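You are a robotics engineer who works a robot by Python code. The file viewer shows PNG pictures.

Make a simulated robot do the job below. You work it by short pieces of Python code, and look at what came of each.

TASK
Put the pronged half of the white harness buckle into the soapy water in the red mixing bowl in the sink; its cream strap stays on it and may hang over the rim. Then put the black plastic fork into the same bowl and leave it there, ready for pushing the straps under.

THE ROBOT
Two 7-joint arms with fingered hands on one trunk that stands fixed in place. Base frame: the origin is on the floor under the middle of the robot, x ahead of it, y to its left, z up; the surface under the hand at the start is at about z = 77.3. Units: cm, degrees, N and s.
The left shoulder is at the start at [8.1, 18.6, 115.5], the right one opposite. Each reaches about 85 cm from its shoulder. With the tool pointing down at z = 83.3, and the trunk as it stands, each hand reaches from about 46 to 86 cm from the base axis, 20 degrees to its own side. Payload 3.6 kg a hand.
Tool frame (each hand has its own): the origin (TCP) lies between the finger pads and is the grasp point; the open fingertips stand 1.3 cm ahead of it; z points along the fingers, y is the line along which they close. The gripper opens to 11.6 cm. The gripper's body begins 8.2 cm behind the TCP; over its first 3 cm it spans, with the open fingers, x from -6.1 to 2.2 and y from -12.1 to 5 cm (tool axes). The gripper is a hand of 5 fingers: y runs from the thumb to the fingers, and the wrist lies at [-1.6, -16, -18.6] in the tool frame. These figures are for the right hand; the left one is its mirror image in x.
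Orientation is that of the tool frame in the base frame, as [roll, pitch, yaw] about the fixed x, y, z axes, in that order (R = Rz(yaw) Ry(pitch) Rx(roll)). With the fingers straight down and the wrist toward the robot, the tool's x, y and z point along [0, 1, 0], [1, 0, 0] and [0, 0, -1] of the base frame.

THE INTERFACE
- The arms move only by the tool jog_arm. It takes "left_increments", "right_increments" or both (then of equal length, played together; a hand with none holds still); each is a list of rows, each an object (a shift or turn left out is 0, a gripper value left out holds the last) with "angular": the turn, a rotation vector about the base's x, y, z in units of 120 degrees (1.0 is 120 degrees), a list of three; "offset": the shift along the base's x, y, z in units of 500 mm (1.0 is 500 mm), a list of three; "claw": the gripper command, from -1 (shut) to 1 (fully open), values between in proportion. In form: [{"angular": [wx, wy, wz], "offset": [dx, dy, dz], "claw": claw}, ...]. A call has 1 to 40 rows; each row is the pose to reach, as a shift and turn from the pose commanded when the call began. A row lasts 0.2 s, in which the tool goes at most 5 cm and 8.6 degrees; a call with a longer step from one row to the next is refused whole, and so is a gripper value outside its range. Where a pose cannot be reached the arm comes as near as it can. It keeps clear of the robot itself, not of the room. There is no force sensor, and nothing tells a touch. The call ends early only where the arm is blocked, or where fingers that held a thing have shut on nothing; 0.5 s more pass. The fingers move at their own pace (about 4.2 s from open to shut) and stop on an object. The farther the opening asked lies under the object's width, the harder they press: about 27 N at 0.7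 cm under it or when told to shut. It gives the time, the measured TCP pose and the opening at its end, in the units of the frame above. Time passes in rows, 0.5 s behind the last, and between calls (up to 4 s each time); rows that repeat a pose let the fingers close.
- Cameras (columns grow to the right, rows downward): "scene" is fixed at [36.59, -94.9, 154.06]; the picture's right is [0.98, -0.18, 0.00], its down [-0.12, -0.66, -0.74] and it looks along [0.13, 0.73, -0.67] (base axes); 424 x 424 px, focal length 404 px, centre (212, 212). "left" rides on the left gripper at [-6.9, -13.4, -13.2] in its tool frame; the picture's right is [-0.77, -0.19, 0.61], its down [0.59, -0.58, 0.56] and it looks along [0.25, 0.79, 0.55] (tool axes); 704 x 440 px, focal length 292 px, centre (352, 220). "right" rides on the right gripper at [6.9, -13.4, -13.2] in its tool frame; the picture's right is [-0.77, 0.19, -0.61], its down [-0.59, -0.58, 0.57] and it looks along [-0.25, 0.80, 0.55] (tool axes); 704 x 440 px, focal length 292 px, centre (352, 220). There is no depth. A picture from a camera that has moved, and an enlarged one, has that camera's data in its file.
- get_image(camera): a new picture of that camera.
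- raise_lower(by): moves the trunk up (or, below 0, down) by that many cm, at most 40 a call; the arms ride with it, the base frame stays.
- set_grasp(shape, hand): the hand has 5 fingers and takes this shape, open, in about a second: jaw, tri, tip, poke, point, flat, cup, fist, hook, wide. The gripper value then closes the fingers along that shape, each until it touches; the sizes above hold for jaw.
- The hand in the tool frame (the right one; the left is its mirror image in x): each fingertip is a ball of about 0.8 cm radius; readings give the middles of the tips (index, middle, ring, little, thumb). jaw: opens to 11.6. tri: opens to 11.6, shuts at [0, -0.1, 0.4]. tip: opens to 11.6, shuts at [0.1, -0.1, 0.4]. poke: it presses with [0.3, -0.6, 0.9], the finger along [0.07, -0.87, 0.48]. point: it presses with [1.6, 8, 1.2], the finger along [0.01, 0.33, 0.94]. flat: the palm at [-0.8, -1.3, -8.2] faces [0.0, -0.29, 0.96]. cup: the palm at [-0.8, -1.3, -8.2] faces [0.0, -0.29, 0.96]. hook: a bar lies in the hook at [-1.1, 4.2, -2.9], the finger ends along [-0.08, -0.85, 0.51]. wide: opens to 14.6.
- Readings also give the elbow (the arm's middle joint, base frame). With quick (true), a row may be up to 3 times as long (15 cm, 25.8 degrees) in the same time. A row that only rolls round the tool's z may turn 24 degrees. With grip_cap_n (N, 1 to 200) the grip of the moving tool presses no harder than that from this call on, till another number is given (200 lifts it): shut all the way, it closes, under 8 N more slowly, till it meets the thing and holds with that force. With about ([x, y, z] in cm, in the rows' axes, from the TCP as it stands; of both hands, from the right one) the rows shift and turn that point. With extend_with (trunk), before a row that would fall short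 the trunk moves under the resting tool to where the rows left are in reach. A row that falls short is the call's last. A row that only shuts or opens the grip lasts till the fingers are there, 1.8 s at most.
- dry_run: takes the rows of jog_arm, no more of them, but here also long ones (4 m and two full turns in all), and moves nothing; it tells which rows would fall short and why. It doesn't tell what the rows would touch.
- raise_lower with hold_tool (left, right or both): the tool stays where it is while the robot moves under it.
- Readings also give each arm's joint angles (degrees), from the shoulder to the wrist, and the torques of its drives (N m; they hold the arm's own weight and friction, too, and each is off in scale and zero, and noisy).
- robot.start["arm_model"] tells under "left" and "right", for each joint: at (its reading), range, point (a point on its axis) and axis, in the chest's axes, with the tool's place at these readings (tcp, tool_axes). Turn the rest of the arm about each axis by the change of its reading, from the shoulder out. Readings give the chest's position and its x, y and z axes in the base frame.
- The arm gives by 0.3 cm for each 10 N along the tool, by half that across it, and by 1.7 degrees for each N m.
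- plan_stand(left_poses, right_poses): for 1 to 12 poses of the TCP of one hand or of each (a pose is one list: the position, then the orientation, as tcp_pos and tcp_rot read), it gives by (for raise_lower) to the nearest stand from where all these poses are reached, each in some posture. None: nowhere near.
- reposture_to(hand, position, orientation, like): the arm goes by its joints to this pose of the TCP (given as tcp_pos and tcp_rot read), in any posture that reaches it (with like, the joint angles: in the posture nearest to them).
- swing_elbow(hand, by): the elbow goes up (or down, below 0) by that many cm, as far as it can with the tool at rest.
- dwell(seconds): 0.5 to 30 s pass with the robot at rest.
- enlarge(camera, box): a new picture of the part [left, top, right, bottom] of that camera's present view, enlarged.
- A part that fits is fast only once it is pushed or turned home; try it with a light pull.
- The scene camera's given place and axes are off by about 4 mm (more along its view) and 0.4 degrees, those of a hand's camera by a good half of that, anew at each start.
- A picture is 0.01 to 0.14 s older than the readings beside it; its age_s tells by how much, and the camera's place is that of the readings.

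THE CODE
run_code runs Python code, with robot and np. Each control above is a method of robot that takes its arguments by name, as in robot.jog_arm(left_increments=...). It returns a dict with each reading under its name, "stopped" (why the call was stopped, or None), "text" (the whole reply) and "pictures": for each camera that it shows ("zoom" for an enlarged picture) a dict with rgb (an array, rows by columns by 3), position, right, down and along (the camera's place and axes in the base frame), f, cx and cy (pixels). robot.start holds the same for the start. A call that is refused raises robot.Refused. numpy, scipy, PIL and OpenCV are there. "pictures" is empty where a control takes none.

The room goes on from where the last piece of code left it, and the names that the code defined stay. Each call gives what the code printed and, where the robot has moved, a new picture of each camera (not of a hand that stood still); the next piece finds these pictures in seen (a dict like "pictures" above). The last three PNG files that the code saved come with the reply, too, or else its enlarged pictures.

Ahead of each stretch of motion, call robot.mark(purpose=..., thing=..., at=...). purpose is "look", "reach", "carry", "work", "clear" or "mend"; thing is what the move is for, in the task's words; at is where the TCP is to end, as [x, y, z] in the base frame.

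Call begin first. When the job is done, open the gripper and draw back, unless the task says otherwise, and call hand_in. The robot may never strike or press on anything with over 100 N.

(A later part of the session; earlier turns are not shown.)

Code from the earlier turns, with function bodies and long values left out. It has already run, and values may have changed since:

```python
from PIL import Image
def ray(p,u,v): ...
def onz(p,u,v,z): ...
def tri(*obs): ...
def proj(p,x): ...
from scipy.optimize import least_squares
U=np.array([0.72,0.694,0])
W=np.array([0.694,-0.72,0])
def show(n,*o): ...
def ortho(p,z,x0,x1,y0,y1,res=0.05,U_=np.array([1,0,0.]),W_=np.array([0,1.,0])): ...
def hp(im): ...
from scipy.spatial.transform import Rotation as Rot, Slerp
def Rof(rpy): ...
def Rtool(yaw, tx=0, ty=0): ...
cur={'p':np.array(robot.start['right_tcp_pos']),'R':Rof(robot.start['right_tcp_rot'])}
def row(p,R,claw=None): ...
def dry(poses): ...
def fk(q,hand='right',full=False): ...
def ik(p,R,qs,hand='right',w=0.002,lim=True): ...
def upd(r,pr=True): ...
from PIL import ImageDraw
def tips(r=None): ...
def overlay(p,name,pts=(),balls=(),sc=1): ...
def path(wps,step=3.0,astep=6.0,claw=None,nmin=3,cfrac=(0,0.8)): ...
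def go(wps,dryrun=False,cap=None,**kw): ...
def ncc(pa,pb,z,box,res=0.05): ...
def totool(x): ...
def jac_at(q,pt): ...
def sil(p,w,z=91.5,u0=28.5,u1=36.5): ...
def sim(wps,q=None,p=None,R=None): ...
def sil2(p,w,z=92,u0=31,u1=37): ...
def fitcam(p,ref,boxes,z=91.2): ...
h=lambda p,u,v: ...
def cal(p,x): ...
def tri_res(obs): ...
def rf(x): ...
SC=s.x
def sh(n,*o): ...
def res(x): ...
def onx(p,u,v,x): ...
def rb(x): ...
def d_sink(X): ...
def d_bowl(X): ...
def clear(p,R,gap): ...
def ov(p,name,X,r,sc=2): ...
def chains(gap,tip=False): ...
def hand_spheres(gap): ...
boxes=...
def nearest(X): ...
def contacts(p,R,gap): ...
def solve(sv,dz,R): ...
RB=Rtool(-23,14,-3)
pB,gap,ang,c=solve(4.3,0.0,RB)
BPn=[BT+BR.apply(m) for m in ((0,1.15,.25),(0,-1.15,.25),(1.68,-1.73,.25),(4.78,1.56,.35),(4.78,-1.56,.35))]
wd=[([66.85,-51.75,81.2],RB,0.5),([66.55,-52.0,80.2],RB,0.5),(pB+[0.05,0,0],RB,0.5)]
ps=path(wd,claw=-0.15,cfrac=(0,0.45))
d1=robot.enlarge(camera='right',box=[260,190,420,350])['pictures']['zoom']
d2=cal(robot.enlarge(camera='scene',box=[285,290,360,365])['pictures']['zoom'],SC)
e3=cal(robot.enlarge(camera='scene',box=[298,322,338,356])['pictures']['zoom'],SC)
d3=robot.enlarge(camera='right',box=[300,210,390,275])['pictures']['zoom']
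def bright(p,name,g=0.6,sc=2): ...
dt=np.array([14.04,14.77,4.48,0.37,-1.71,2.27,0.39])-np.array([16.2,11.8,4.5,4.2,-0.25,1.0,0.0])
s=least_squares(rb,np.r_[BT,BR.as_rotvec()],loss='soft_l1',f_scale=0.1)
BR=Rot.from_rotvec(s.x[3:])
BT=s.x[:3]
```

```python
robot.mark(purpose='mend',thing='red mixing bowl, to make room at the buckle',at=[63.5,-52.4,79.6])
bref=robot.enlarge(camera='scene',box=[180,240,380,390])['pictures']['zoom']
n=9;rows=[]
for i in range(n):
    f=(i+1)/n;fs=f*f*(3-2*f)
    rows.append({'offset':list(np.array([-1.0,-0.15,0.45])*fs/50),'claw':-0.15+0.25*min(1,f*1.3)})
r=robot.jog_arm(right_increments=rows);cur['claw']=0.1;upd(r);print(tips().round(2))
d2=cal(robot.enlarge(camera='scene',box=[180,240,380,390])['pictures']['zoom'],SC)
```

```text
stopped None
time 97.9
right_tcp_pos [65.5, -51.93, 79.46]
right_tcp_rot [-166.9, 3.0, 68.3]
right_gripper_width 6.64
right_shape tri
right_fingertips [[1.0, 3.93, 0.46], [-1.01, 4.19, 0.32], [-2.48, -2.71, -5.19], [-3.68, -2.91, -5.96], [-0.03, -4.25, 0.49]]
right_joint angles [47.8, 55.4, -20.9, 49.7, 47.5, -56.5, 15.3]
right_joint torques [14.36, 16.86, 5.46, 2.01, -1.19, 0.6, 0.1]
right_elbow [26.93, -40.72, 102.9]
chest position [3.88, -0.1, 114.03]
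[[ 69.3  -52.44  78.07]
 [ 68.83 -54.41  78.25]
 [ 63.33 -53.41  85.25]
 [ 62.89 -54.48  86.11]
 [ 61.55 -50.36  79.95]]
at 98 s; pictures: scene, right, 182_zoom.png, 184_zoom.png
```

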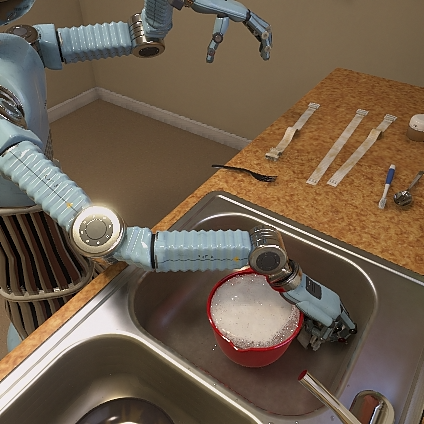

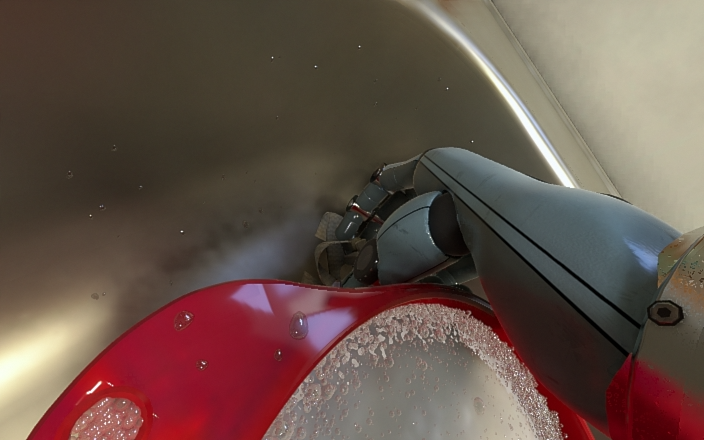

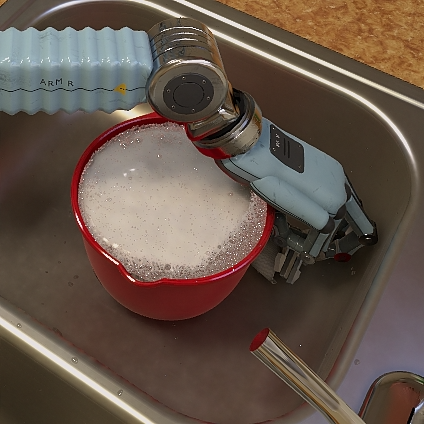

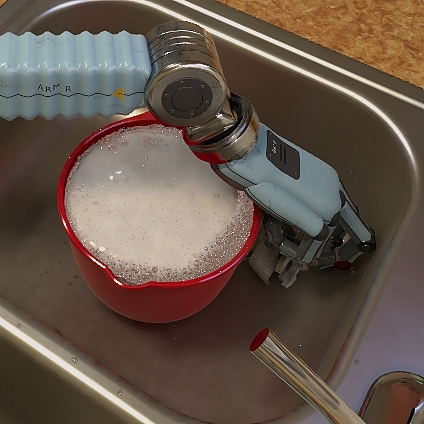

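```python
print(onz(d2,113,287,87.5)-onz(cal(bref,SC),129,285,87.5))
n=11;rows=[]
for i in range(n):
    f=(i+1)/n;fs=f*f*(3-2*f)
    rows.append({'offset':list(np.array([-2.1,-0.2,0.25])*fs/50)})
r=robot.jog_arm(right_increments=rows);upd(r);print(tips().round(2))
d2=cal(robot.enlarge(camera='scene',box=[180,240,380,390])['pictures']['zoom'],SC)
e3=cal(robot.enlarge(camera='scene',box=[285,305,345,365])['pictures']['zoom'],SC)
d3=robot.enlarge(camera='right',box=[270,190,420,320])['pictures']['zoom']
overlay(d2,'a.png',sc=2);bright(e3,'b.png');bright(d3,'c.png')
```

```text
[-1.36500146  0.06686914  0.        ]
stopped None
time 100.3
right_tcp_pos [63.31, -52.46, 79.85]
right_tcp_rot [-166.4, 2.8, 67.6]
right_gripper_width 6.42
right_shape tri
right_fingertips [[1.0, 3.93, 0.46], [-0.81, 3.97, 0.4], [-2.48, -2.71, -5.19], [-3.68, -2.91, -5.96], [-0.02, -4.17, 0.52]]
right_joint angles [43.5, 59.5, -21.5, 56.8, 49.7, -57.9, 19.3]
right_joint torques [14.71, 14.46, 5.17, 2.42, -0.52, 0.15, -0.12]
right_elbow [24.33, -42.9, 103.06]
chest position [3.95, -0.04, 114.12]
[[ 67.1  -53.01  78.43]
 [ 66.46 -54.7   78.57]
 [ 61.16 -53.95  85.65]
 [ 60.71 -55.02  86.5 ]
 [ 59.45 -50.87  80.33]]
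at 100 s; pictures: scene, right, a.png, b.png, c.png
```

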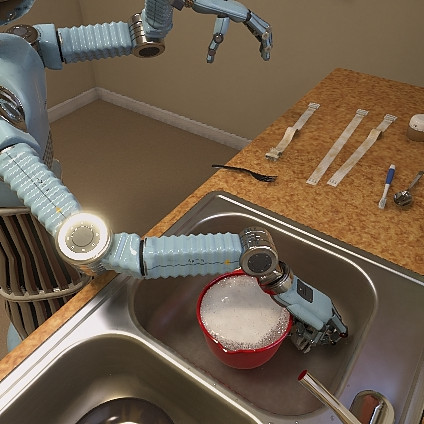

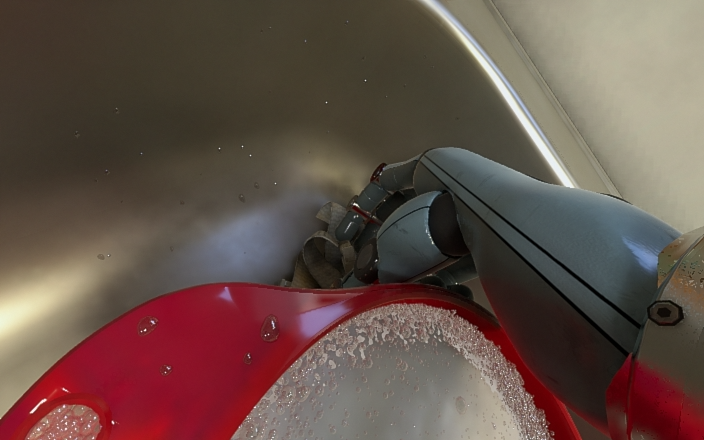

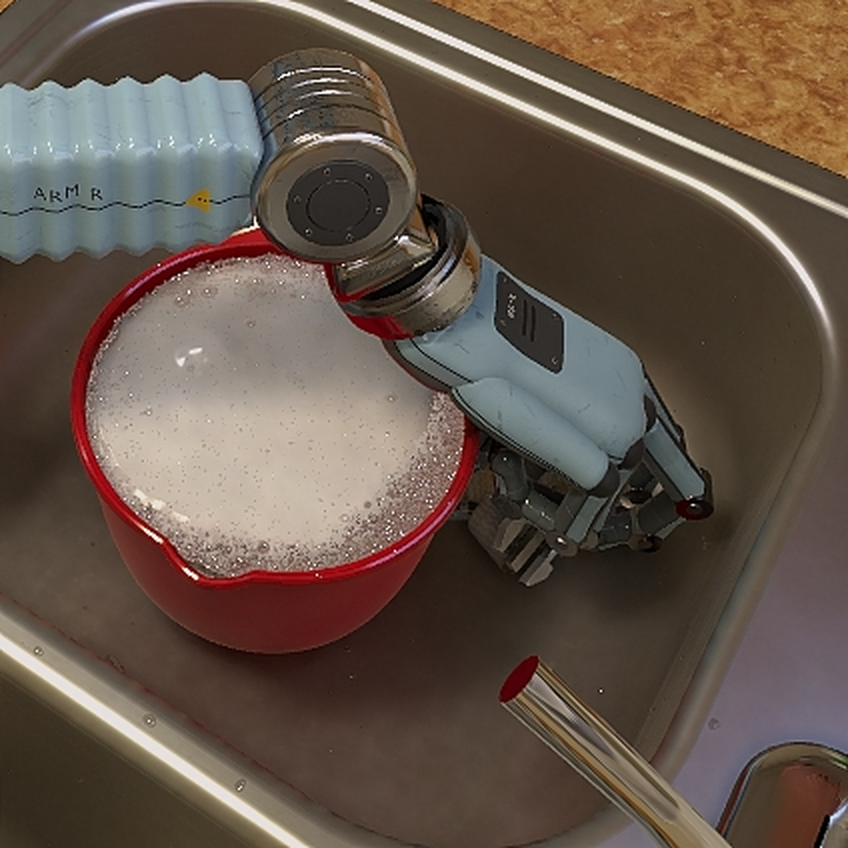

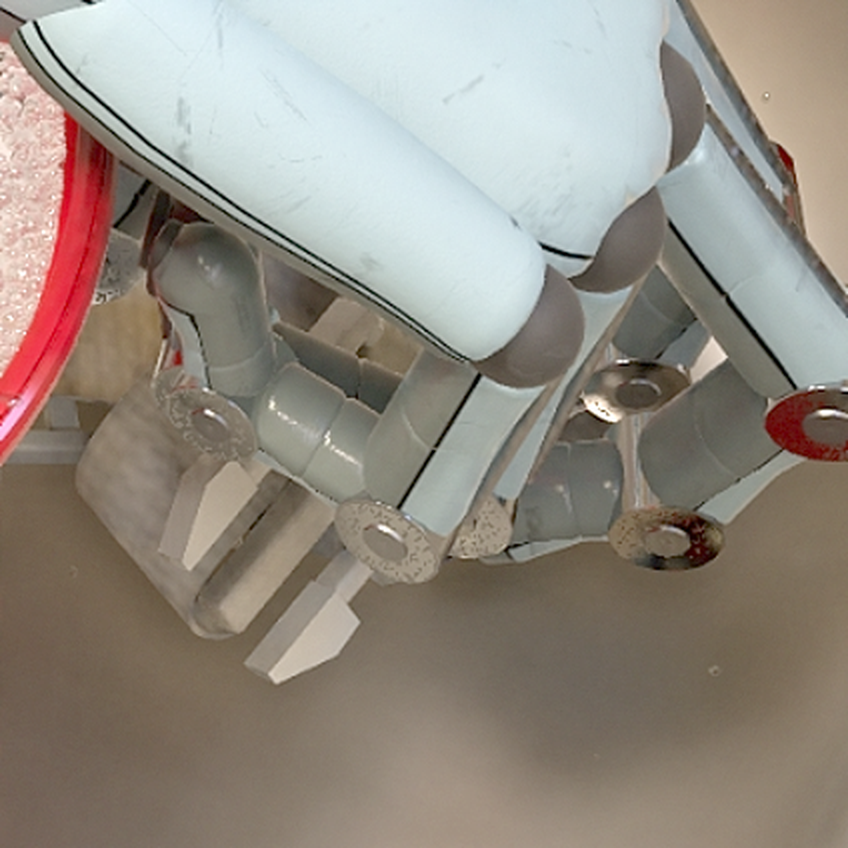

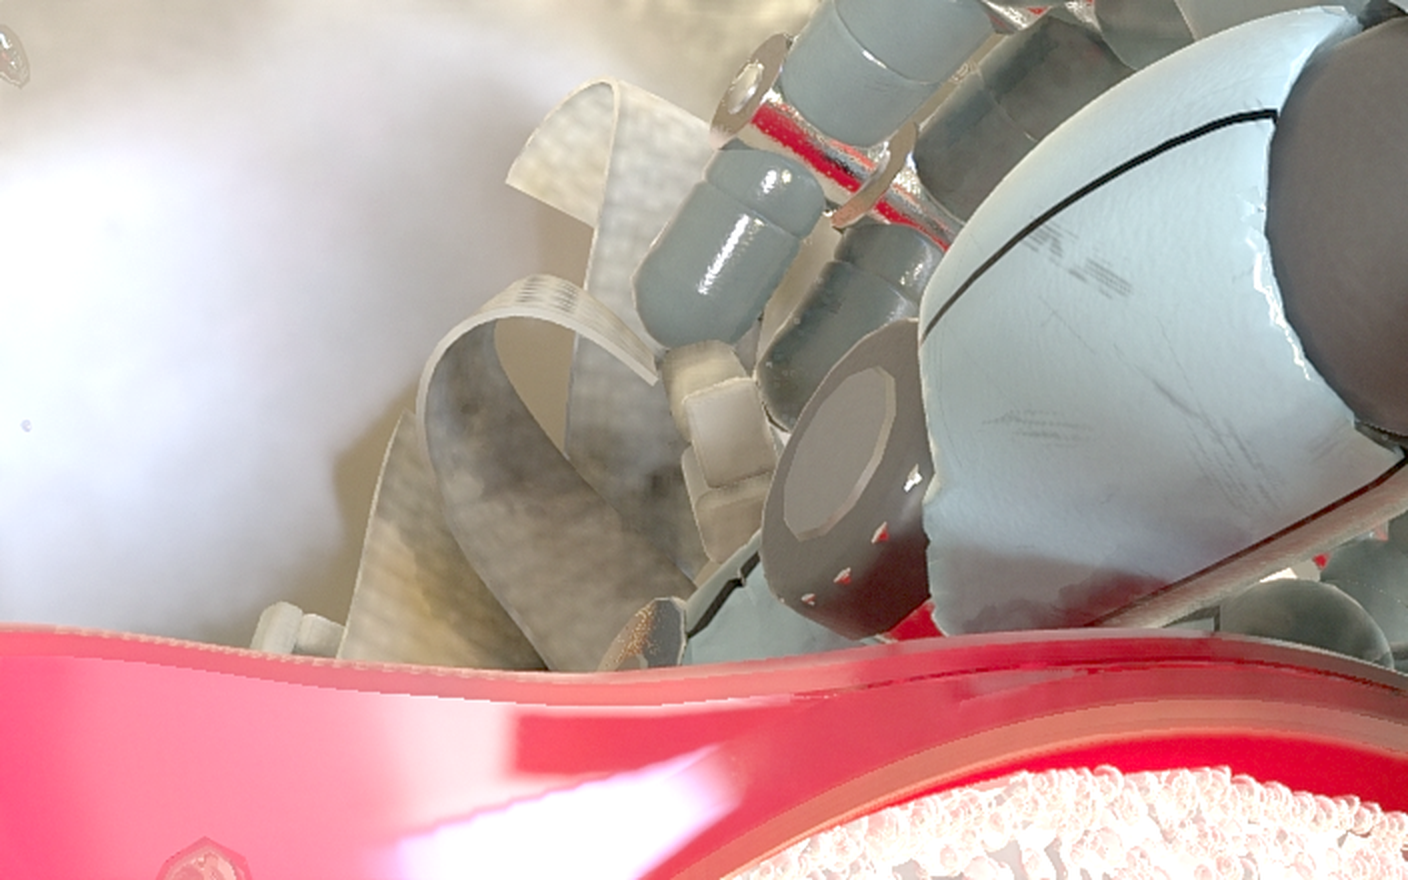

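```python
sft=onz(d2,200/2,586/2,87.5)-onz(cal(bref,SC),129,285,87.5);print('spout shift',sft)
pts=[(71,405),(78,355),(110,305),(160,268),(80,465),(120,520),(300,584),(380,562),(440,520),(475,460)]
s=least_squares(lambda x:[np.hypot(*(onz(d2,u/2,v/2,88.39)[:2]-x))-9.2 for u,v in pts],[51,-51]);print(s.x,s.fun.round(2));BC=s.x
obs=[((0,1.15,.25),e3,275,682),((0,-1.15,.25),e3,188,570),((1.68,-1.73,.25),e3,235,460),((1.68,-1.02,.25),e3,258,487),((1.68,1.73,.25),e3,360,622),((1.68,1.02,.25),e3,333,592),
((0,-1.2,-.3),e3,160,552),((0,1.05,-.3),e3,246,663),((4.78,-1.56,-.35),e3,342,297),((4.25,-1.58,0),d3,730,435)]
s=least_squares(rb,np.r_[BT+[-2,0,0],BR.as_rotvec()],loss='soft_l1',f_scale=0.1);BR=Rot.from_rotvec(s.x[3:]);BT=s.x[:3];print(BT,BR.as_euler('xyz',degrees=True),np.abs(s.fun).reshape(-1,3).max(1).round(2))
for sv in (0,3.3,4.2,4.8):print(sv,[(BT+BR.apply([sv,t,0])).round(2).tolist() for t in (1.65,0,-1.65)],[totool(BT+BR.apply([sv,t,0])).tolist() for t in (1.65,0,-1.65)])
import itertools
def wire(p,name):
    im=Image.fromarray(np.clip((p['rgb']/255.)**0.7*300,0,255).astype(np.uint8));im=im.resize((im.width*2,im.height*2),Image.LANCZOS);dr=ImageDraw.Draw(im)
    for b in boxes:
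        ids=list(itertools.product((0,1),repeat=3));P=[proj(p,BT+BR.apply([b[i][0],b[j][1],b[k][2]]))*2 for i,j,k in ids]
        for a in range(8):
            for c_ in range(a):
                if sum(x!=y for x,y in zip(ids[a],ids[c_]))==1:dr.line([*P[a],*P[c_]],fill='lime')
    im.save(name)
wire(e3,'a.png');wire(d3,'b.png')
print([(round(float(x[0]),2),x[2].round(2).tolist(),int(x[3])) for x in contacts(cur['p'],cur['R'],6.4)])
```

```text
spout shift [-2.55293083 -0.26525612  0.        ]
[ 51.13244665 -50.96554284] [-0.05 -0.01 -0.13 -0.25  0.13  0.04 -0.11 -0.2  -0.1   0.02]
[ 62.35982688 -55.53521383  77.85192446] [ 48.78586489 -12.71934523  34.65110885] [0.04 0.02 0.07 0.04 0.02 0.06 0.07 0.04 0.02 0.06]
0 [[61.52, -54.8, 79.06], [62.36, -55.54, 77.85], [63.2, -56.27, 76.64]] [[-2.8, -0.53, 1.08], [-3.1, 0.79, 2.02], [-3.41, 2.11, 2.97]]
3.3 [[64.16, -52.97, 79.79], [65.01, -53.7, 78.58], [65.85, -54.44, 77.37]] [[-0.14, 0.97, -0.17], [-0.44, 2.29, 0.78], [-0.74, 3.61, 1.72]]
4.2 [[64.89, -52.47, 79.99], [65.73, -53.21, 78.78], [66.57, -53.94, 77.57]] [[0.59, 1.38, -0.51], [0.28, 2.7, 0.44], [-0.02, 4.02, 1.38]]
4.8 [[65.37, -52.13, 80.12], [66.21, -52.87, 78.91], [67.05, -53.61, 77.7]] [[1.07, 1.65, -0.73], [0.77, 2.97, 0.21], [0.47, 4.29, 1.15]]
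[(-0.12, [-0.8, -0.55, -0.22], 14), (0.0, [-0.54, 0.5, -0.68], 14), (2.9, [0.49, -0.59, -0.64], 14)]
at 100 s; pictures: a.png, b.png
```

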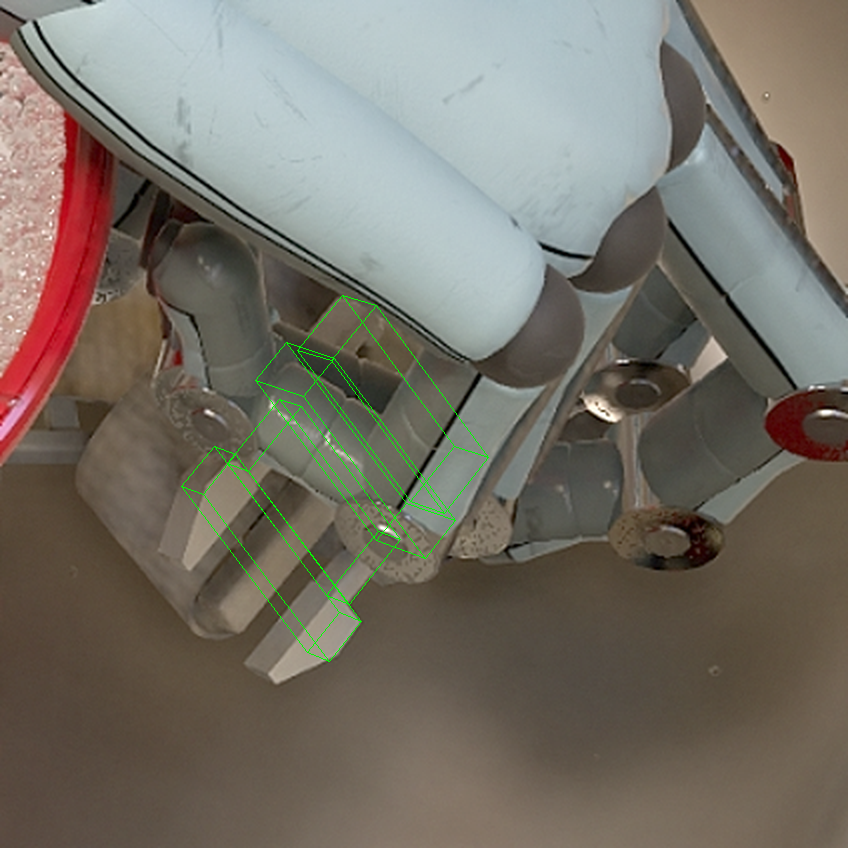

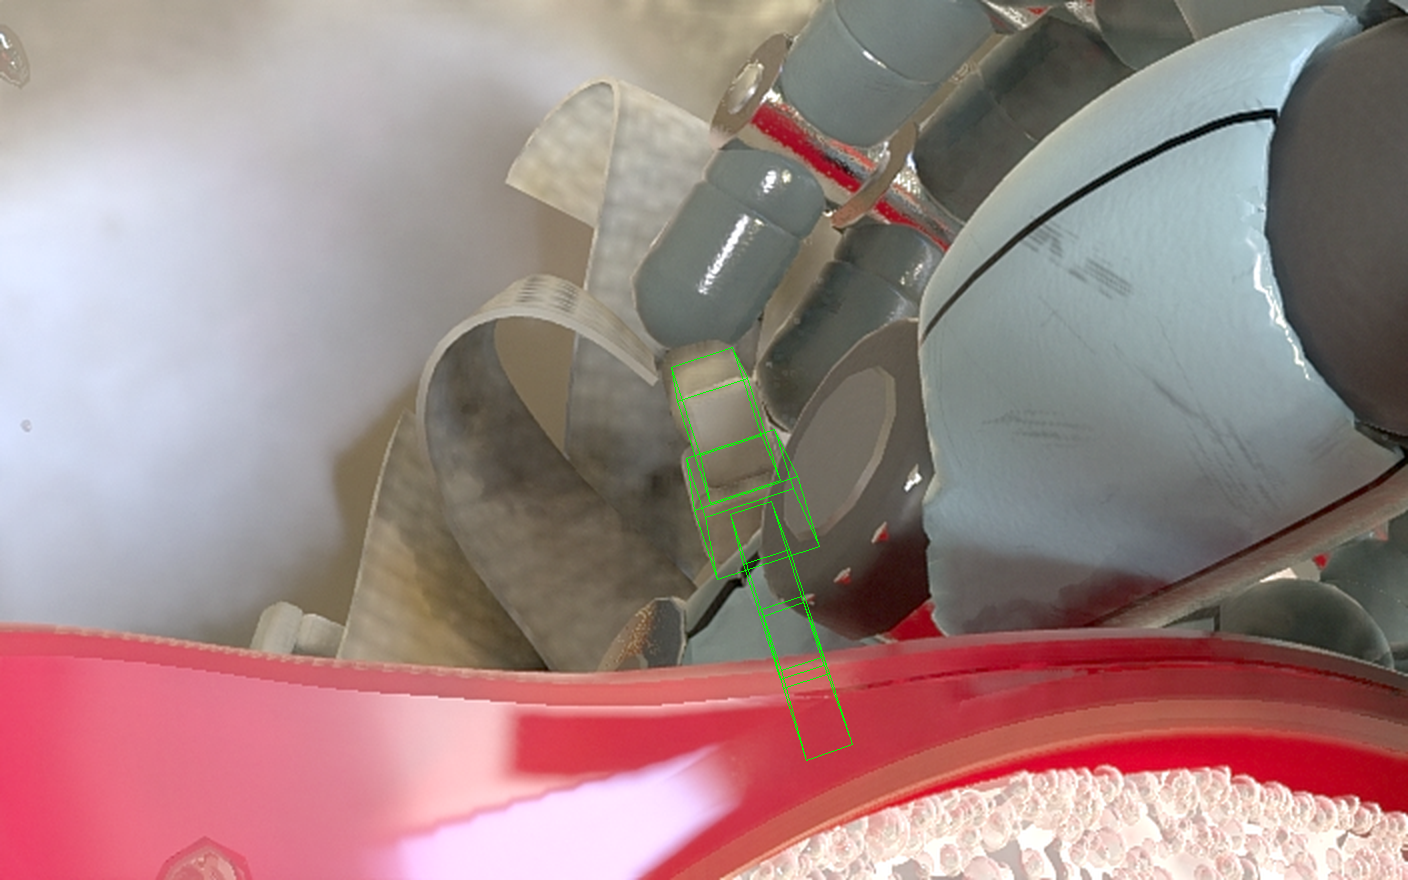

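```python
def d_sink(X):
    u=X@U;w=X@W;z=X[:,2];rho=np.hypot(np.maximum(np.maximum(u-11.5,-4.5-u),0),np.maximum(np.maximum(w-82.8,62-w),0))
    kr=[0,2.7,5.5,7.3,8.3,9.2,10.4,11,30];kz=[76.5,76.5,77.4,79.5,82.4,86,90.5,91.6,91.6]
    t=np.linspace(0,8,161);prof=np.c_[np.interp(t,range(9),kr),np.interp(t,range(9),kz)]
    dd=np.hypot(rho[:,None]-prof[:,0],z[:,None]-prof[:,1]).min(1)
    return np.where(z>=np.interp(rho,kr,kz),dd,-dd)
print('at earlier contact',clear(np.array([66.33,-51.61,79.6]),Rof([-168.6,3.1,68.4]),5.0));print('now',clear(cur['p'],cur['R'],6.4))
out=[]
for yw in (-55,-48,-40,-32):
    for tx in (10,14,18,22):
        for ty in (-3,5,12):
          for sv in (3.3,3.7,4.1):
            for dz in (-.3,0,.3):
                R=Rtool(yw,tx,ty);p,gap,ang,c=solve(sv,dz,R);cl=clear(p,R,gap+0.7)
                tz=[round(float((p+R.apply([x,2.6+(gap-3.2)/2,.42]))[2]),2) for x in (.95,-.9)]
                out.append((min(cl[0]+.15,cl[3],0.2)-max(ang)/40-abs(c[0][0]-c[1][0]),yw,tx,ty,sv,dz,p.round(2).tolist(),round(gap,2),ang.tolist(),[round(float(x[0]),2) for x in c],int(c[2][3]),tz,float(cl[0]),cl[2],float(cl[3]),cl[4]))
for o in sorted(out,key=lambda o:-o[0])[:14]:print(*o[1:])
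```

```text
at earlier contact (np.float64(-0.46), 'middle', [-0.8, 6.6, -4.3], np.float64(2.19), 'palm', [-4.6, -5.0, -11.3])
now (np.float64(1.06), 'middle', [-0.8, 6.8, -4.5], np.float64(-0.06), 'thumb', [0.0, -4.1, 0.4])
-40 10 -3 3.7 -0.3 [64.72, -52.97, 78.51] 4.22 [13.0, 5.0, 26.0, 7.0] [0.0, 0.1, -0.0] 14 [77.5, 77.6] -0.42 [-0.8, 6.5, -4.3] 0.12 palm
-40 14 -3 3.7 -0.3 [64.71, -52.96, 78.57] 4.14 [14.0, 14.0, 16.0, 18.0] [0.0, 0.0, -0.0] 14 [77.37, 77.47] -0.73 [-0.8, 6.5, -4.2] 0.6 palm
-32 10 -3 3.3 -0.3 [64.39, -53.32, 78.41] 4.37 [15.0, 15.0, 20.0, 18.0] [0.0, 0.26, -0.0] 14 [77.39, 77.49] -0.42 [-0.8, 6.6, -4.3] 0.14 palm
-48 14 5 3.7 -0.3 [64.81, -52.91, 78.56] 4.21 [3.0, 14.0, 12.0, 16.0] [0.09, 0.0, -0.0] 14 [77.48, 77.33] -0.72 [-0.8, 6.5, -4.3] -0.52 palm
-48 10 -3 3.7 -0.3 [64.79, -52.88, 78.51] 4.17 [1.0, 5.0, 32.0, 5.0] [0.07, 0.0, -0.0] 14 [77.51, 77.61] -0.35 [-0.8, 6.5, -4.3] -0.13 palm
-40 10 -3 3.3 -0.3 [64.4, -53.2, 78.42] 4.22 [11.0, 5.0, 28.0, 7.0] [0.0, 0.12, -0.0] 14 [77.42, 77.51] -0.4 [-0.8, 6.5, -4.3] -0.08 palm
-32 10 -3 3.7 -0.3 [64.66, -53.06, 78.51] 4.3 [30.0, 9.0, 21.0, 13.0] [0.0, 0.17, -0.0] 14 [77.5, 77.59] -0.38 [-0.8, 6.6, -4.3] 0.27 palm
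-32 14 -3 3.3 -0.3 [64.37, -53.31, 78.47] 4.26 [10.0, 12.0, 13.0, 17.0] [0.0, 0.17, -0.0] 14 [77.25, 77.35] -0.71 [-0.8, 6.6, -4.3] 0.63 palm
-48 10 -3 4.1 -0.3 [65.15, -52.71, 78.59] 4.05 [14.0, 29.0, 31.0, 29.0] [0.1, 0.0, 0.0] 14 [77.6, 77.69] -0.43 [-0.8, 6.5, -4.2] 0.1 palm
-40 14 -3 3.3 -0.3 [64.39, -53.18, 78.48] 4.14 [14.0, 14.0, 24.0, 18.0] [0.0, 0.04, -0.0] 14 [77.28, 77.38] -0.7 [-0.8, 6.5, -4.2] 0.45 palm
-40 14 5 3.7 -0.3 [64.73, -52.98, 78.56] 4.21 [17.0, 15.0, 7.0, 17.0] [0.0, 0.08, -0.0] 14 [77.48, 77.33] -0.84 [-0.8, 6.5, -4.3] -0.17 palm
-40 14 5 3.3 -0.3 [64.42, -53.21, 78.47] 4.22 [14.0, 15.0, 15.0, 17.0] [0.0, 0.11, -0.0] 14 [77.39, 77.24] -0.81 [-0.8, 6.5, -4.3] -0.28 palm
-32 14 -3 3.7 -0.3 [64.66, -53.07, 78.56] 4.22 [22.0, 9.0, 13.0, 16.0] [0.0, 0.11, -0.0] 14 [77.35, 77.45] -0.7 [-0.8, 6.5, -4.3] 0.79 palm
-40 10 5 3.7 -0.3 [64.74, -52.99, 78.5] 4.29 [14.0, 8.0, 17.0, 10.0] [0.0, 0.14, -0.0] 14 [77.63, 77.47] -0.54 [-0.8, 6.6, -4.3] -0.66 palm
at 100 s; pictures: none, as the robot has not moved
```

```python
RB=Rtool(-40,9,-5);pB,gap,ang,c=solve(3.6,-0.3,RB);print(pB,gap,ang,[round(float(x[0]),2) for x in c],clear(pB,RB,4.7))
yv=RB.apply([0,1,0]);yv[2]=0
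wd=[(pB+[0,0,0.9]-0.05*yv,RB,0.5),(pB-0.05*yv,RB,0.35)]
ps=path(wd,claw=-0.2,cfrac=(0.1,0.6),astep=4)
for p,R,cl in ps:
    g=(cl+1)/2*11.6;c=clear(p,R,g);print(p.round(2),round(g,1),float(c[0]),float(c[3]),c[4],[round(float(x[0]),2) for x in contacts(p,R,g)])
robot.mark(purpose='mend',thing='pronged half of the white harness buckle',at=pB.round(1).tolist())
r=go(wd,claw=-0.2,cfrac=(0.1,0.6),astep=4)
e3=cal(robot.enlarge(camera='scene',box=[285,305,345,365])['pictures']['zoom'],SC)
d3=robot.enlarge(camera='right',box=[270,190,420,320])['pictures']['zoom']
wire(e3,'b.png');wire(d3,'c.png')
```

```text
[ 64.63898974 -53.02702364  78.47060125] 4.217066323076008 [10.  1. 31.  3.] [0.0, 0.12, -0.0] (np.float64(-0.27), 'middle', [-0.8, 6.5, -4.2], np.float64(0.1), 'palm', [-4.6, -3.5, -10.8])
[ 63.39 -52.49  79.85] 6.4 0.98 0.06 thumb [-0.13, 0.08, 2.85]
[ 63.62 -52.59  79.84] 6.0 0.79 0.55 thumb [-0.18, 0.24, 2.56]
[ 63.97 -52.73  79.78] 5.7 0.51 0.85 little [-0.06, 0.5, 2.07]
[ 64.31 -52.88  79.67] 5.3 0.25 0.96 little [0.11, 0.68, 1.57]
[ 64.53 -52.97  79.52] 5.0 0.11 0.99 palm [0.17, 0.7, 1.14]
[ 64.6  -53.    79.35] 4.6 0.07 0.82 palm [0.04, 0.56, 0.81]
[ 64.6  -53.    79.07] 4.6 -0.02 0.58 palm [-0.03, 0.41, 0.62]
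[ 64.6  -53.    78.75] 4.6 -0.13 0.31 palm [0.01, 0.3, 0.41]
[ 64.6  -53.    78.54] 4.6 -0.2 0.13 palm [0.1, 0.27, 0.29]
[ 64.6  -53.    78.47] 4.6 -0.22 0.07 palm [0.14, 0.27, 0.26]
stopped None
time 102.5
right_tcp_pos [64.5, -52.99, 78.63]
right_tcp_rot [-170.8, 5.0, 51.0]
right_gripper_width 4.67
right_shape tri
right_fingertips [[0.91, 2.97, 0.43], [-0.96, 3.11, 0.38], [-2.51, -2.72, -5.04], [-3.68, -2.91, -5.96], [0.06, -3.18, 0.46]]
right_joint angles [45.9, 54.8, -24.7, 55.9, 31.6, -61.1, 43.2]
right_joint torques [13.46, 11.0, 4.23, 2.98, -0.46, 0.5, 0.06]
right_elbow [26.03, -41.03, 101.65]
chest position [3.79, -0.16, 114.17]
tips [[67.25, -54.15, 77.65], [66.19, -55.69, 77.84], [61.76, -53.38, 84.24], [61.05, -54.2, 85.28], [62.04, -50.92, 78.68]]
at 103 s; pictures: scene, right, b.png, c.png
```

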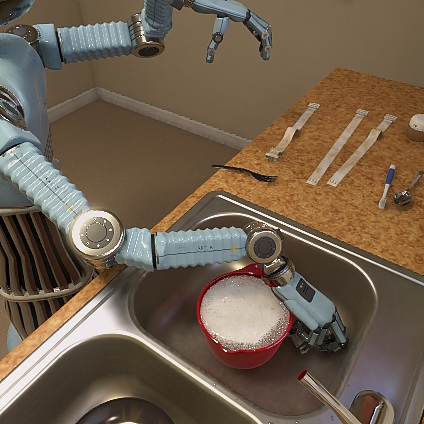

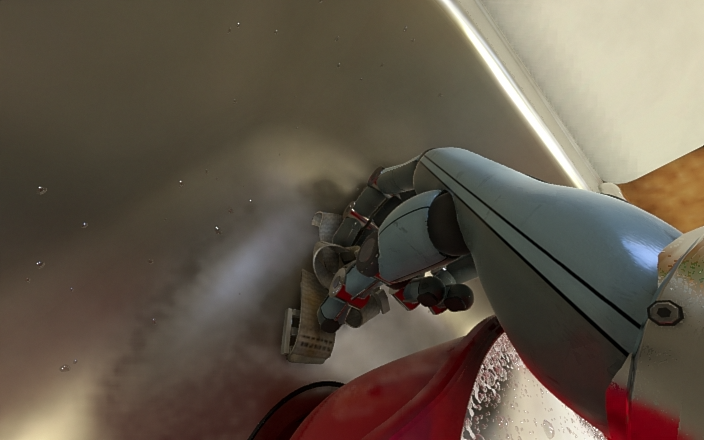

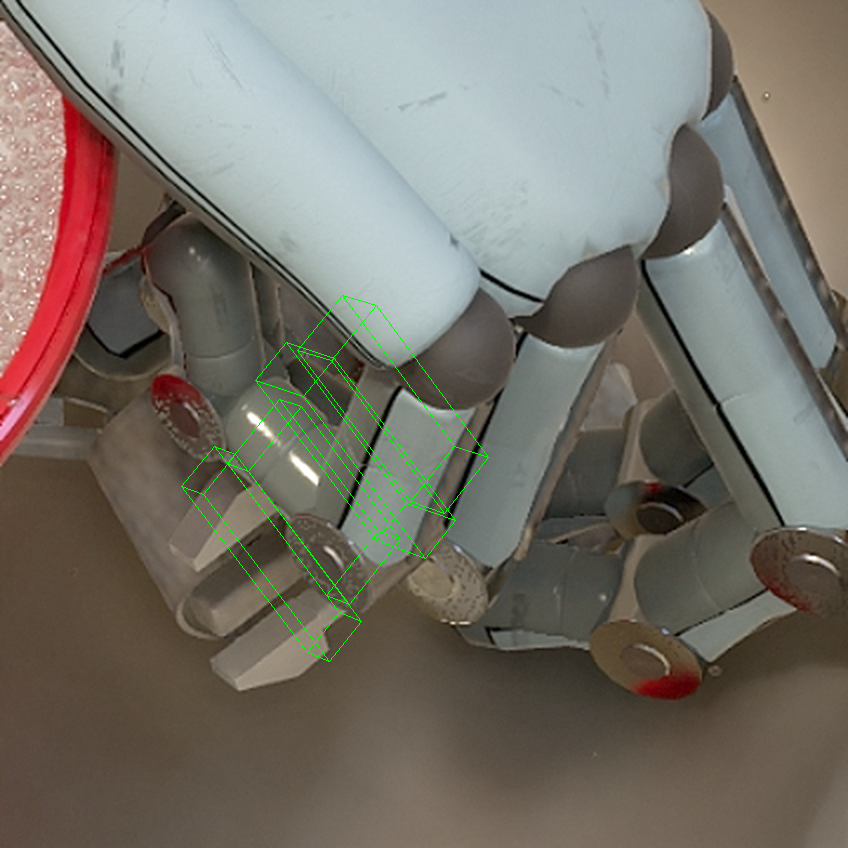

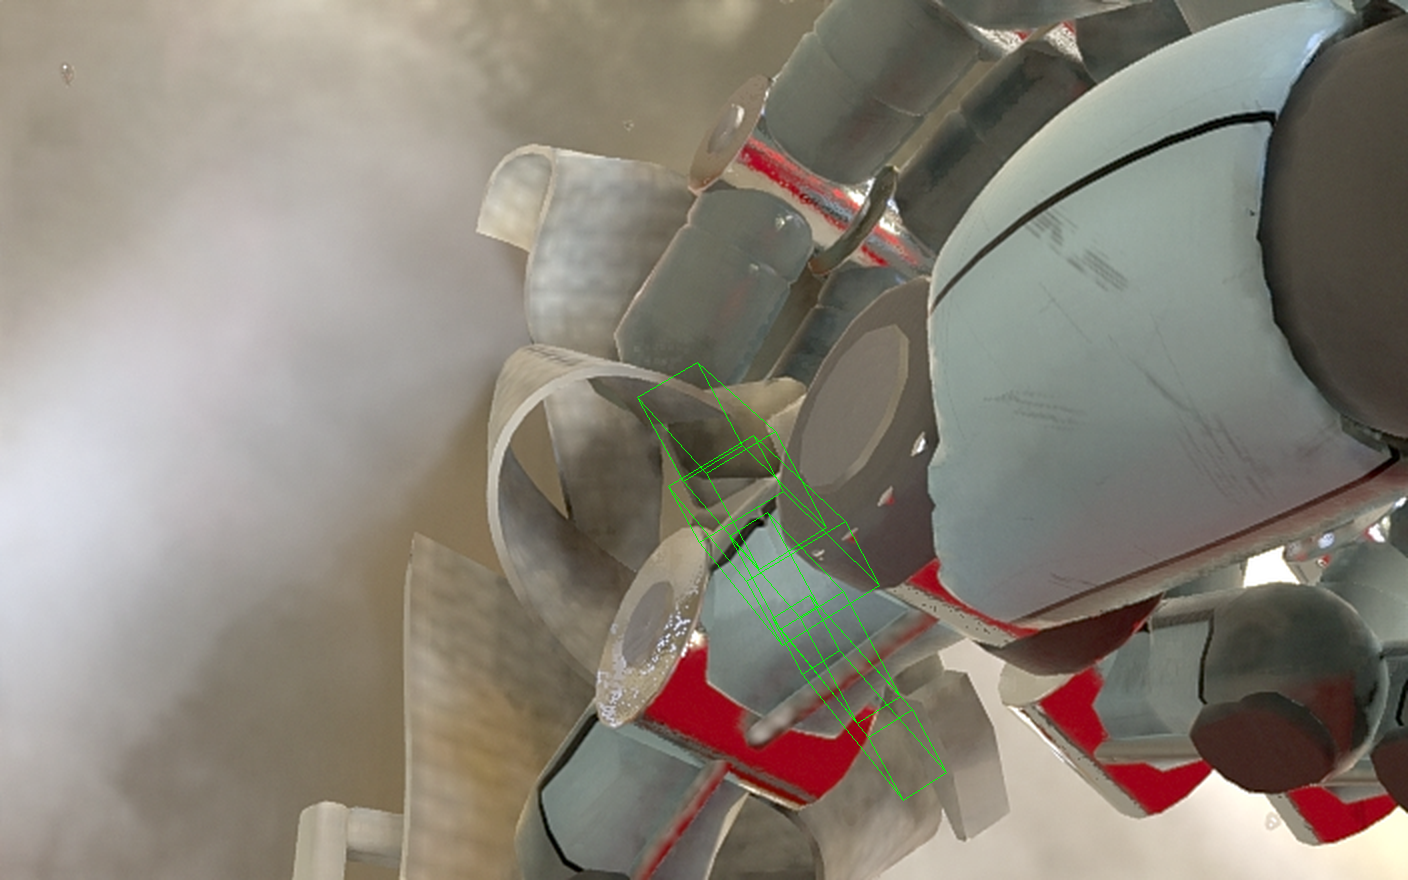

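```python
obs=[((0,1.15,.25),e3,238,690),((0,-1.15,.25),e3,195,570),((1.68,-1.73,.25),e3,250,487),((1.68,-1.02,.25),e3,272,517),((1.68,1.73,.25),e3,330,655),((1.68,1.02,.25),e3,310,622),
((0,-1.2,-.3),e3,168,545),((0,1.05,-.3),e3,211,665),((0,-1.28,-.3),d3,965,838),((0,-1.28,.25),d3,1009,815),((1.68,-1.73,.25),d3,968,673),((1.68,-1.73,-.3),d3,915,685)]
s=least_squares(rb,np.r_[BT,BR.as_rotvec()],loss='soft_l1',f_scale=0.1);BR=Rot.from_rotvec(s.x[3:]);BT=s.x[:3];print(BT,BR.as_euler('xyz',degrees=True),np.abs(s.fun).reshape(-1,3).max(1).round(2))
for sv in (0,2,3.3,4.2,4.8):print(sv,[(BT+BR.apply([sv,t,0])).round(2).tolist() for t in (1.65,0,-1.65)],[totool(BT+BR.apply([sv,t,0])).tolist() for t in (1.65,0,-1.65)])
print([(round(float(x[0]),2),x[2].round(2).tolist(),BR.inv().apply(x[1]-BT).round(2).tolist(),int(x[3])) for x in contacts(cur['p'],cur['R'],4.6)])
wire(d3,'c.png')
```

```text
[ 62.04172849 -55.63186776  78.05442185] [63.62394642 -7.4518061  22.37248574] [0.07 0.05 0.29 0.15 0.01 0.12 0.07 0.05 0.05 0.01 0.04 0.08]
0 [[61.59, -55.03, 79.52], [62.04, -55.63, 78.05], [62.5, -56.24, 76.59]] [[-3.48, -1.06, -0.42], [-3.54, -0.1, 0.92], [-3.59, 0.86, 2.25]]
2 [[63.42, -54.27, 79.78], [63.88, -54.88, 78.31], [64.33, -55.48, 76.85]] [[-1.77, -0.19, -0.98], [-1.82, 0.77, 0.36], [-1.88, 1.73, 1.7]]
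3.3 [[64.61, -53.78, 79.95], [65.07, -54.39, 78.48], [65.52, -54.99, 77.02]] [[-0.66, 0.37, -1.34], [-0.71, 1.34, -0.0], [-0.77, 2.3, 1.34]]
4.2 [[65.44, -53.44, 80.06], [65.89, -54.05, 78.6], [66.35, -54.65, 77.13]] [[0.11, 0.77, -1.59], [0.06, 1.73, -0.25], [0.0, 2.69, 1.09]]
4.8 [[65.99, -53.22, 80.14], [66.44, -53.82, 78.68], [66.9, -54.43, 77.21]] [[0.63, 1.03, -1.76], [0.57, 1.99, -0.42], [0.52, 2.95, 0.92]]
[(-0.09, [-0.92, -0.38, -0.13], [4.8, -1.43, 0.27], 14), (-0.05, [-0.51, 0.73, -0.46], [3.7, -1.49, 0.55], 14), (1.01, [0.47, -0.84, -0.27], [2.95, 1.68, -0.55], 14)]
at 103 s; pictures: c.png
```

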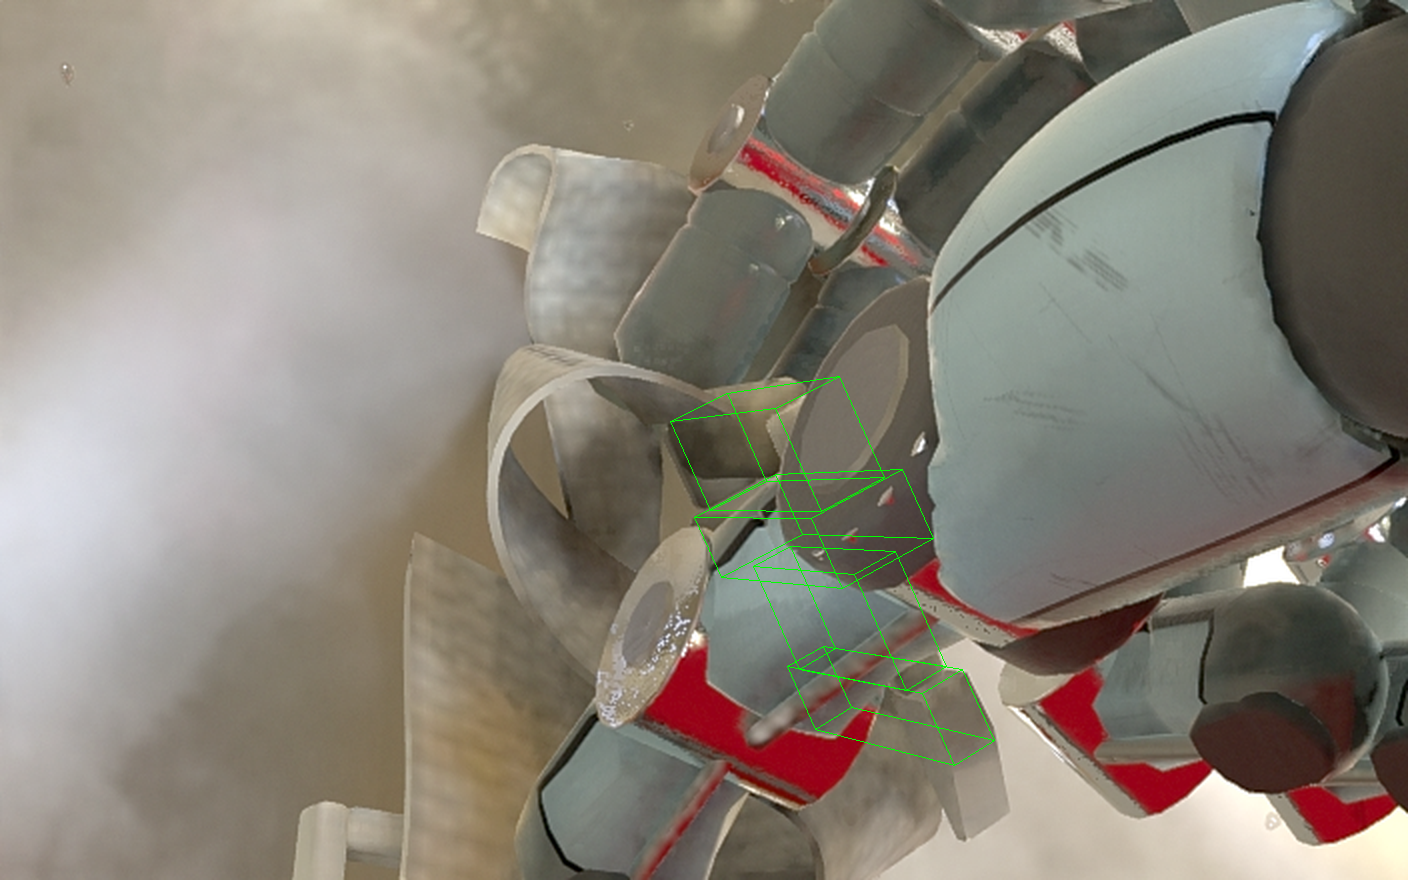

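```python
r=robot.jog_arm(right_increments=[{'claw':-1}]*3,grip_cap_n=7.5);cur['claw']=-1;upd(r);print(tips().round(2))
e3=cal(robot.enlarge(camera='scene',box=[285,305,345,365])['pictures']['zoom'],SC)
d3=robot.enlarge(camera='right',box=[265,195,435,365])['pictures']['zoom']
bright(e3,'b.png');bright(d3,'c.png')
```

```text
stopped None
time 105.4
right_tcp_pos [64.44, -52.97, 78.37]
right_tcp_rot [-170.6, 5.1, 51.0]
right_gripper_width 0.77
right_shape tri
right_fingertips [[0.95, 0.35, 0.43], [-0.91, 1.52, 0.36], [-2.63, -2.73, -5.8], [-3.71, -2.83, -6.72], [0.0, -1.2, 0.23]]
right_joint angles [45.9, 54.7, -24.8, 55.7, 31.7, -61.1, 43.0]
right_joint torques [16.1, 12.23, 4.85, 3.46, -0.74, 0.73, 0.07]
right_elbow [26.03, -41.03, 101.65]
chest position [3.83, -0.19, 114.16]
[[ 65.22 -52.44  77.81]
 [ 64.96 -54.62  77.85]
 [ 61.78 -53.48  84.75]
 [ 61.19 -54.29  85.76]
 [ 63.49 -52.2   78.34]]
at 105 s; pictures: scene, right, b.png, c.png
```

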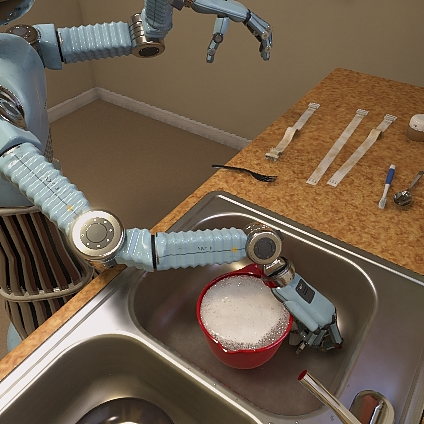

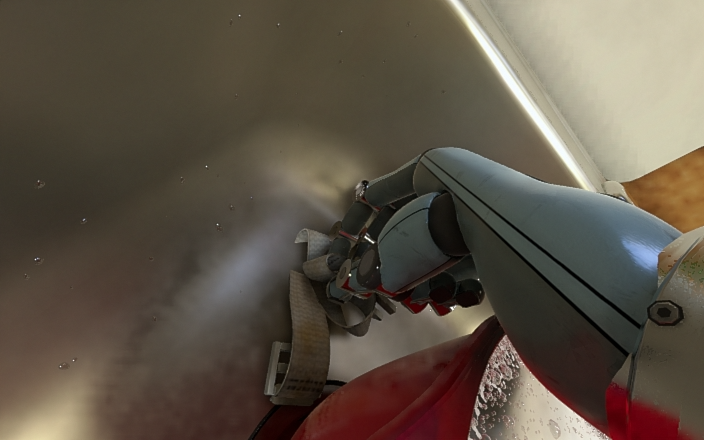

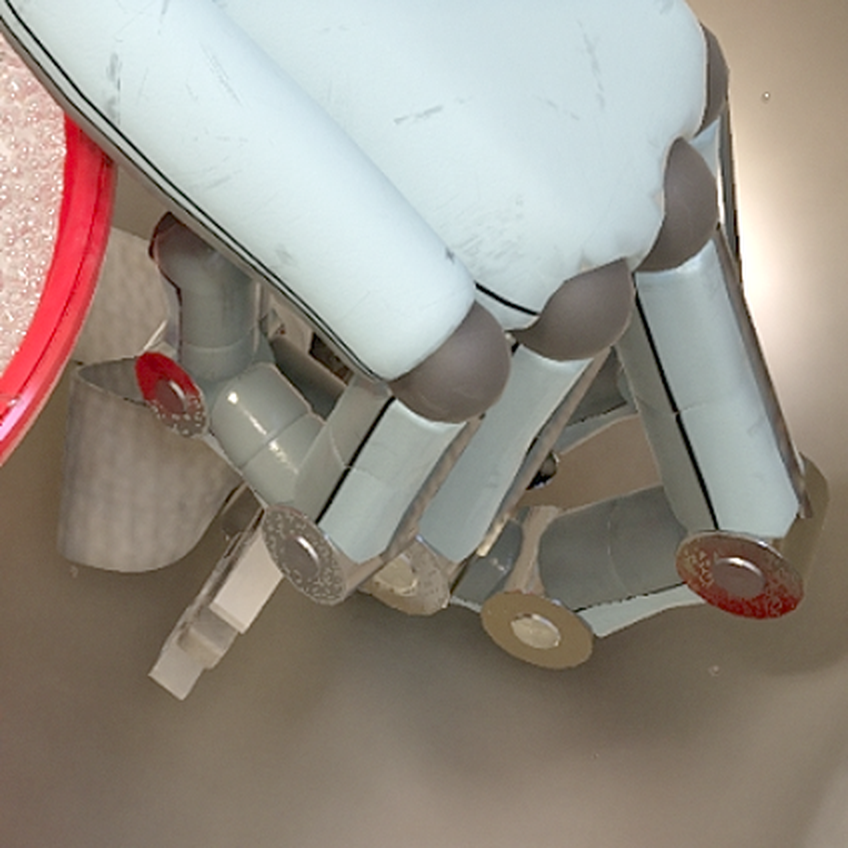

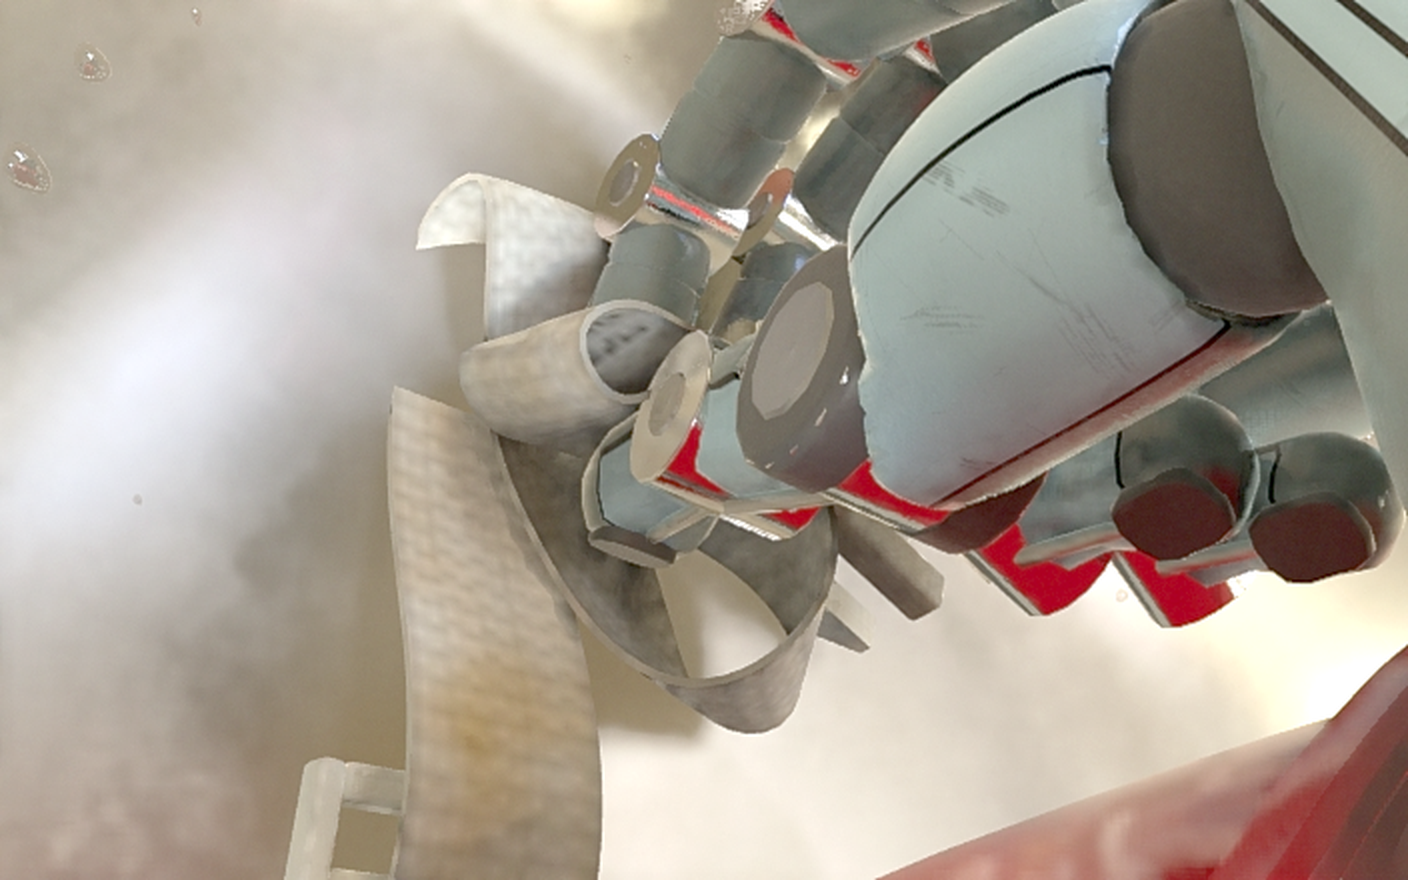

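```python
r=go([(cur['p']+[0,0.3,5],cur['R'])],step=1.0,cap=12)
e3=cal(robot.enlarge(camera='scene',box=[280,295,355,370])['pictures']['zoom'],SC)
d3=robot.enlarge(camera='right',box=[235,205,435,425])['pictures']['zoom']
bright(e3,'b.png');bright(d3,'c.png')
```

```text
stopped None
time 107.4
right_tcp_pos [64.52, -52.69, 83.5]
right_tcp_rot [-170.6, 5.1, 51.0]
right_gripper_width 0.65
right_shape tri
right_fingertips [[0.9, 0.38, 0.46], [-0.9, 1.45, 0.44], [-2.69, -2.53, -6.53], [-3.79, -2.68, -7.19], [0.0, -1.2, 0.23]]
right_joint angles [47.3, 58.2, -22.9, 61.8, 33.6, -68.2, 42.5]
right_joint torques [16.51, 11.68, 5.2, 3.28, -0.83, 0.69, 0.1]
right_elbow [26.13, -42.04, 103.22]
chest position [3.84, -0.19, 114.16]
tips [[65.29, -52.22, 82.91], [64.97, -54.29, 82.91], [62.11, -53.4, 90.57], [61.42, -54.18, 91.34], [63.57, -51.92, 83.47]]
at 107 s; pictures: scene, right, b.png, c.png
```

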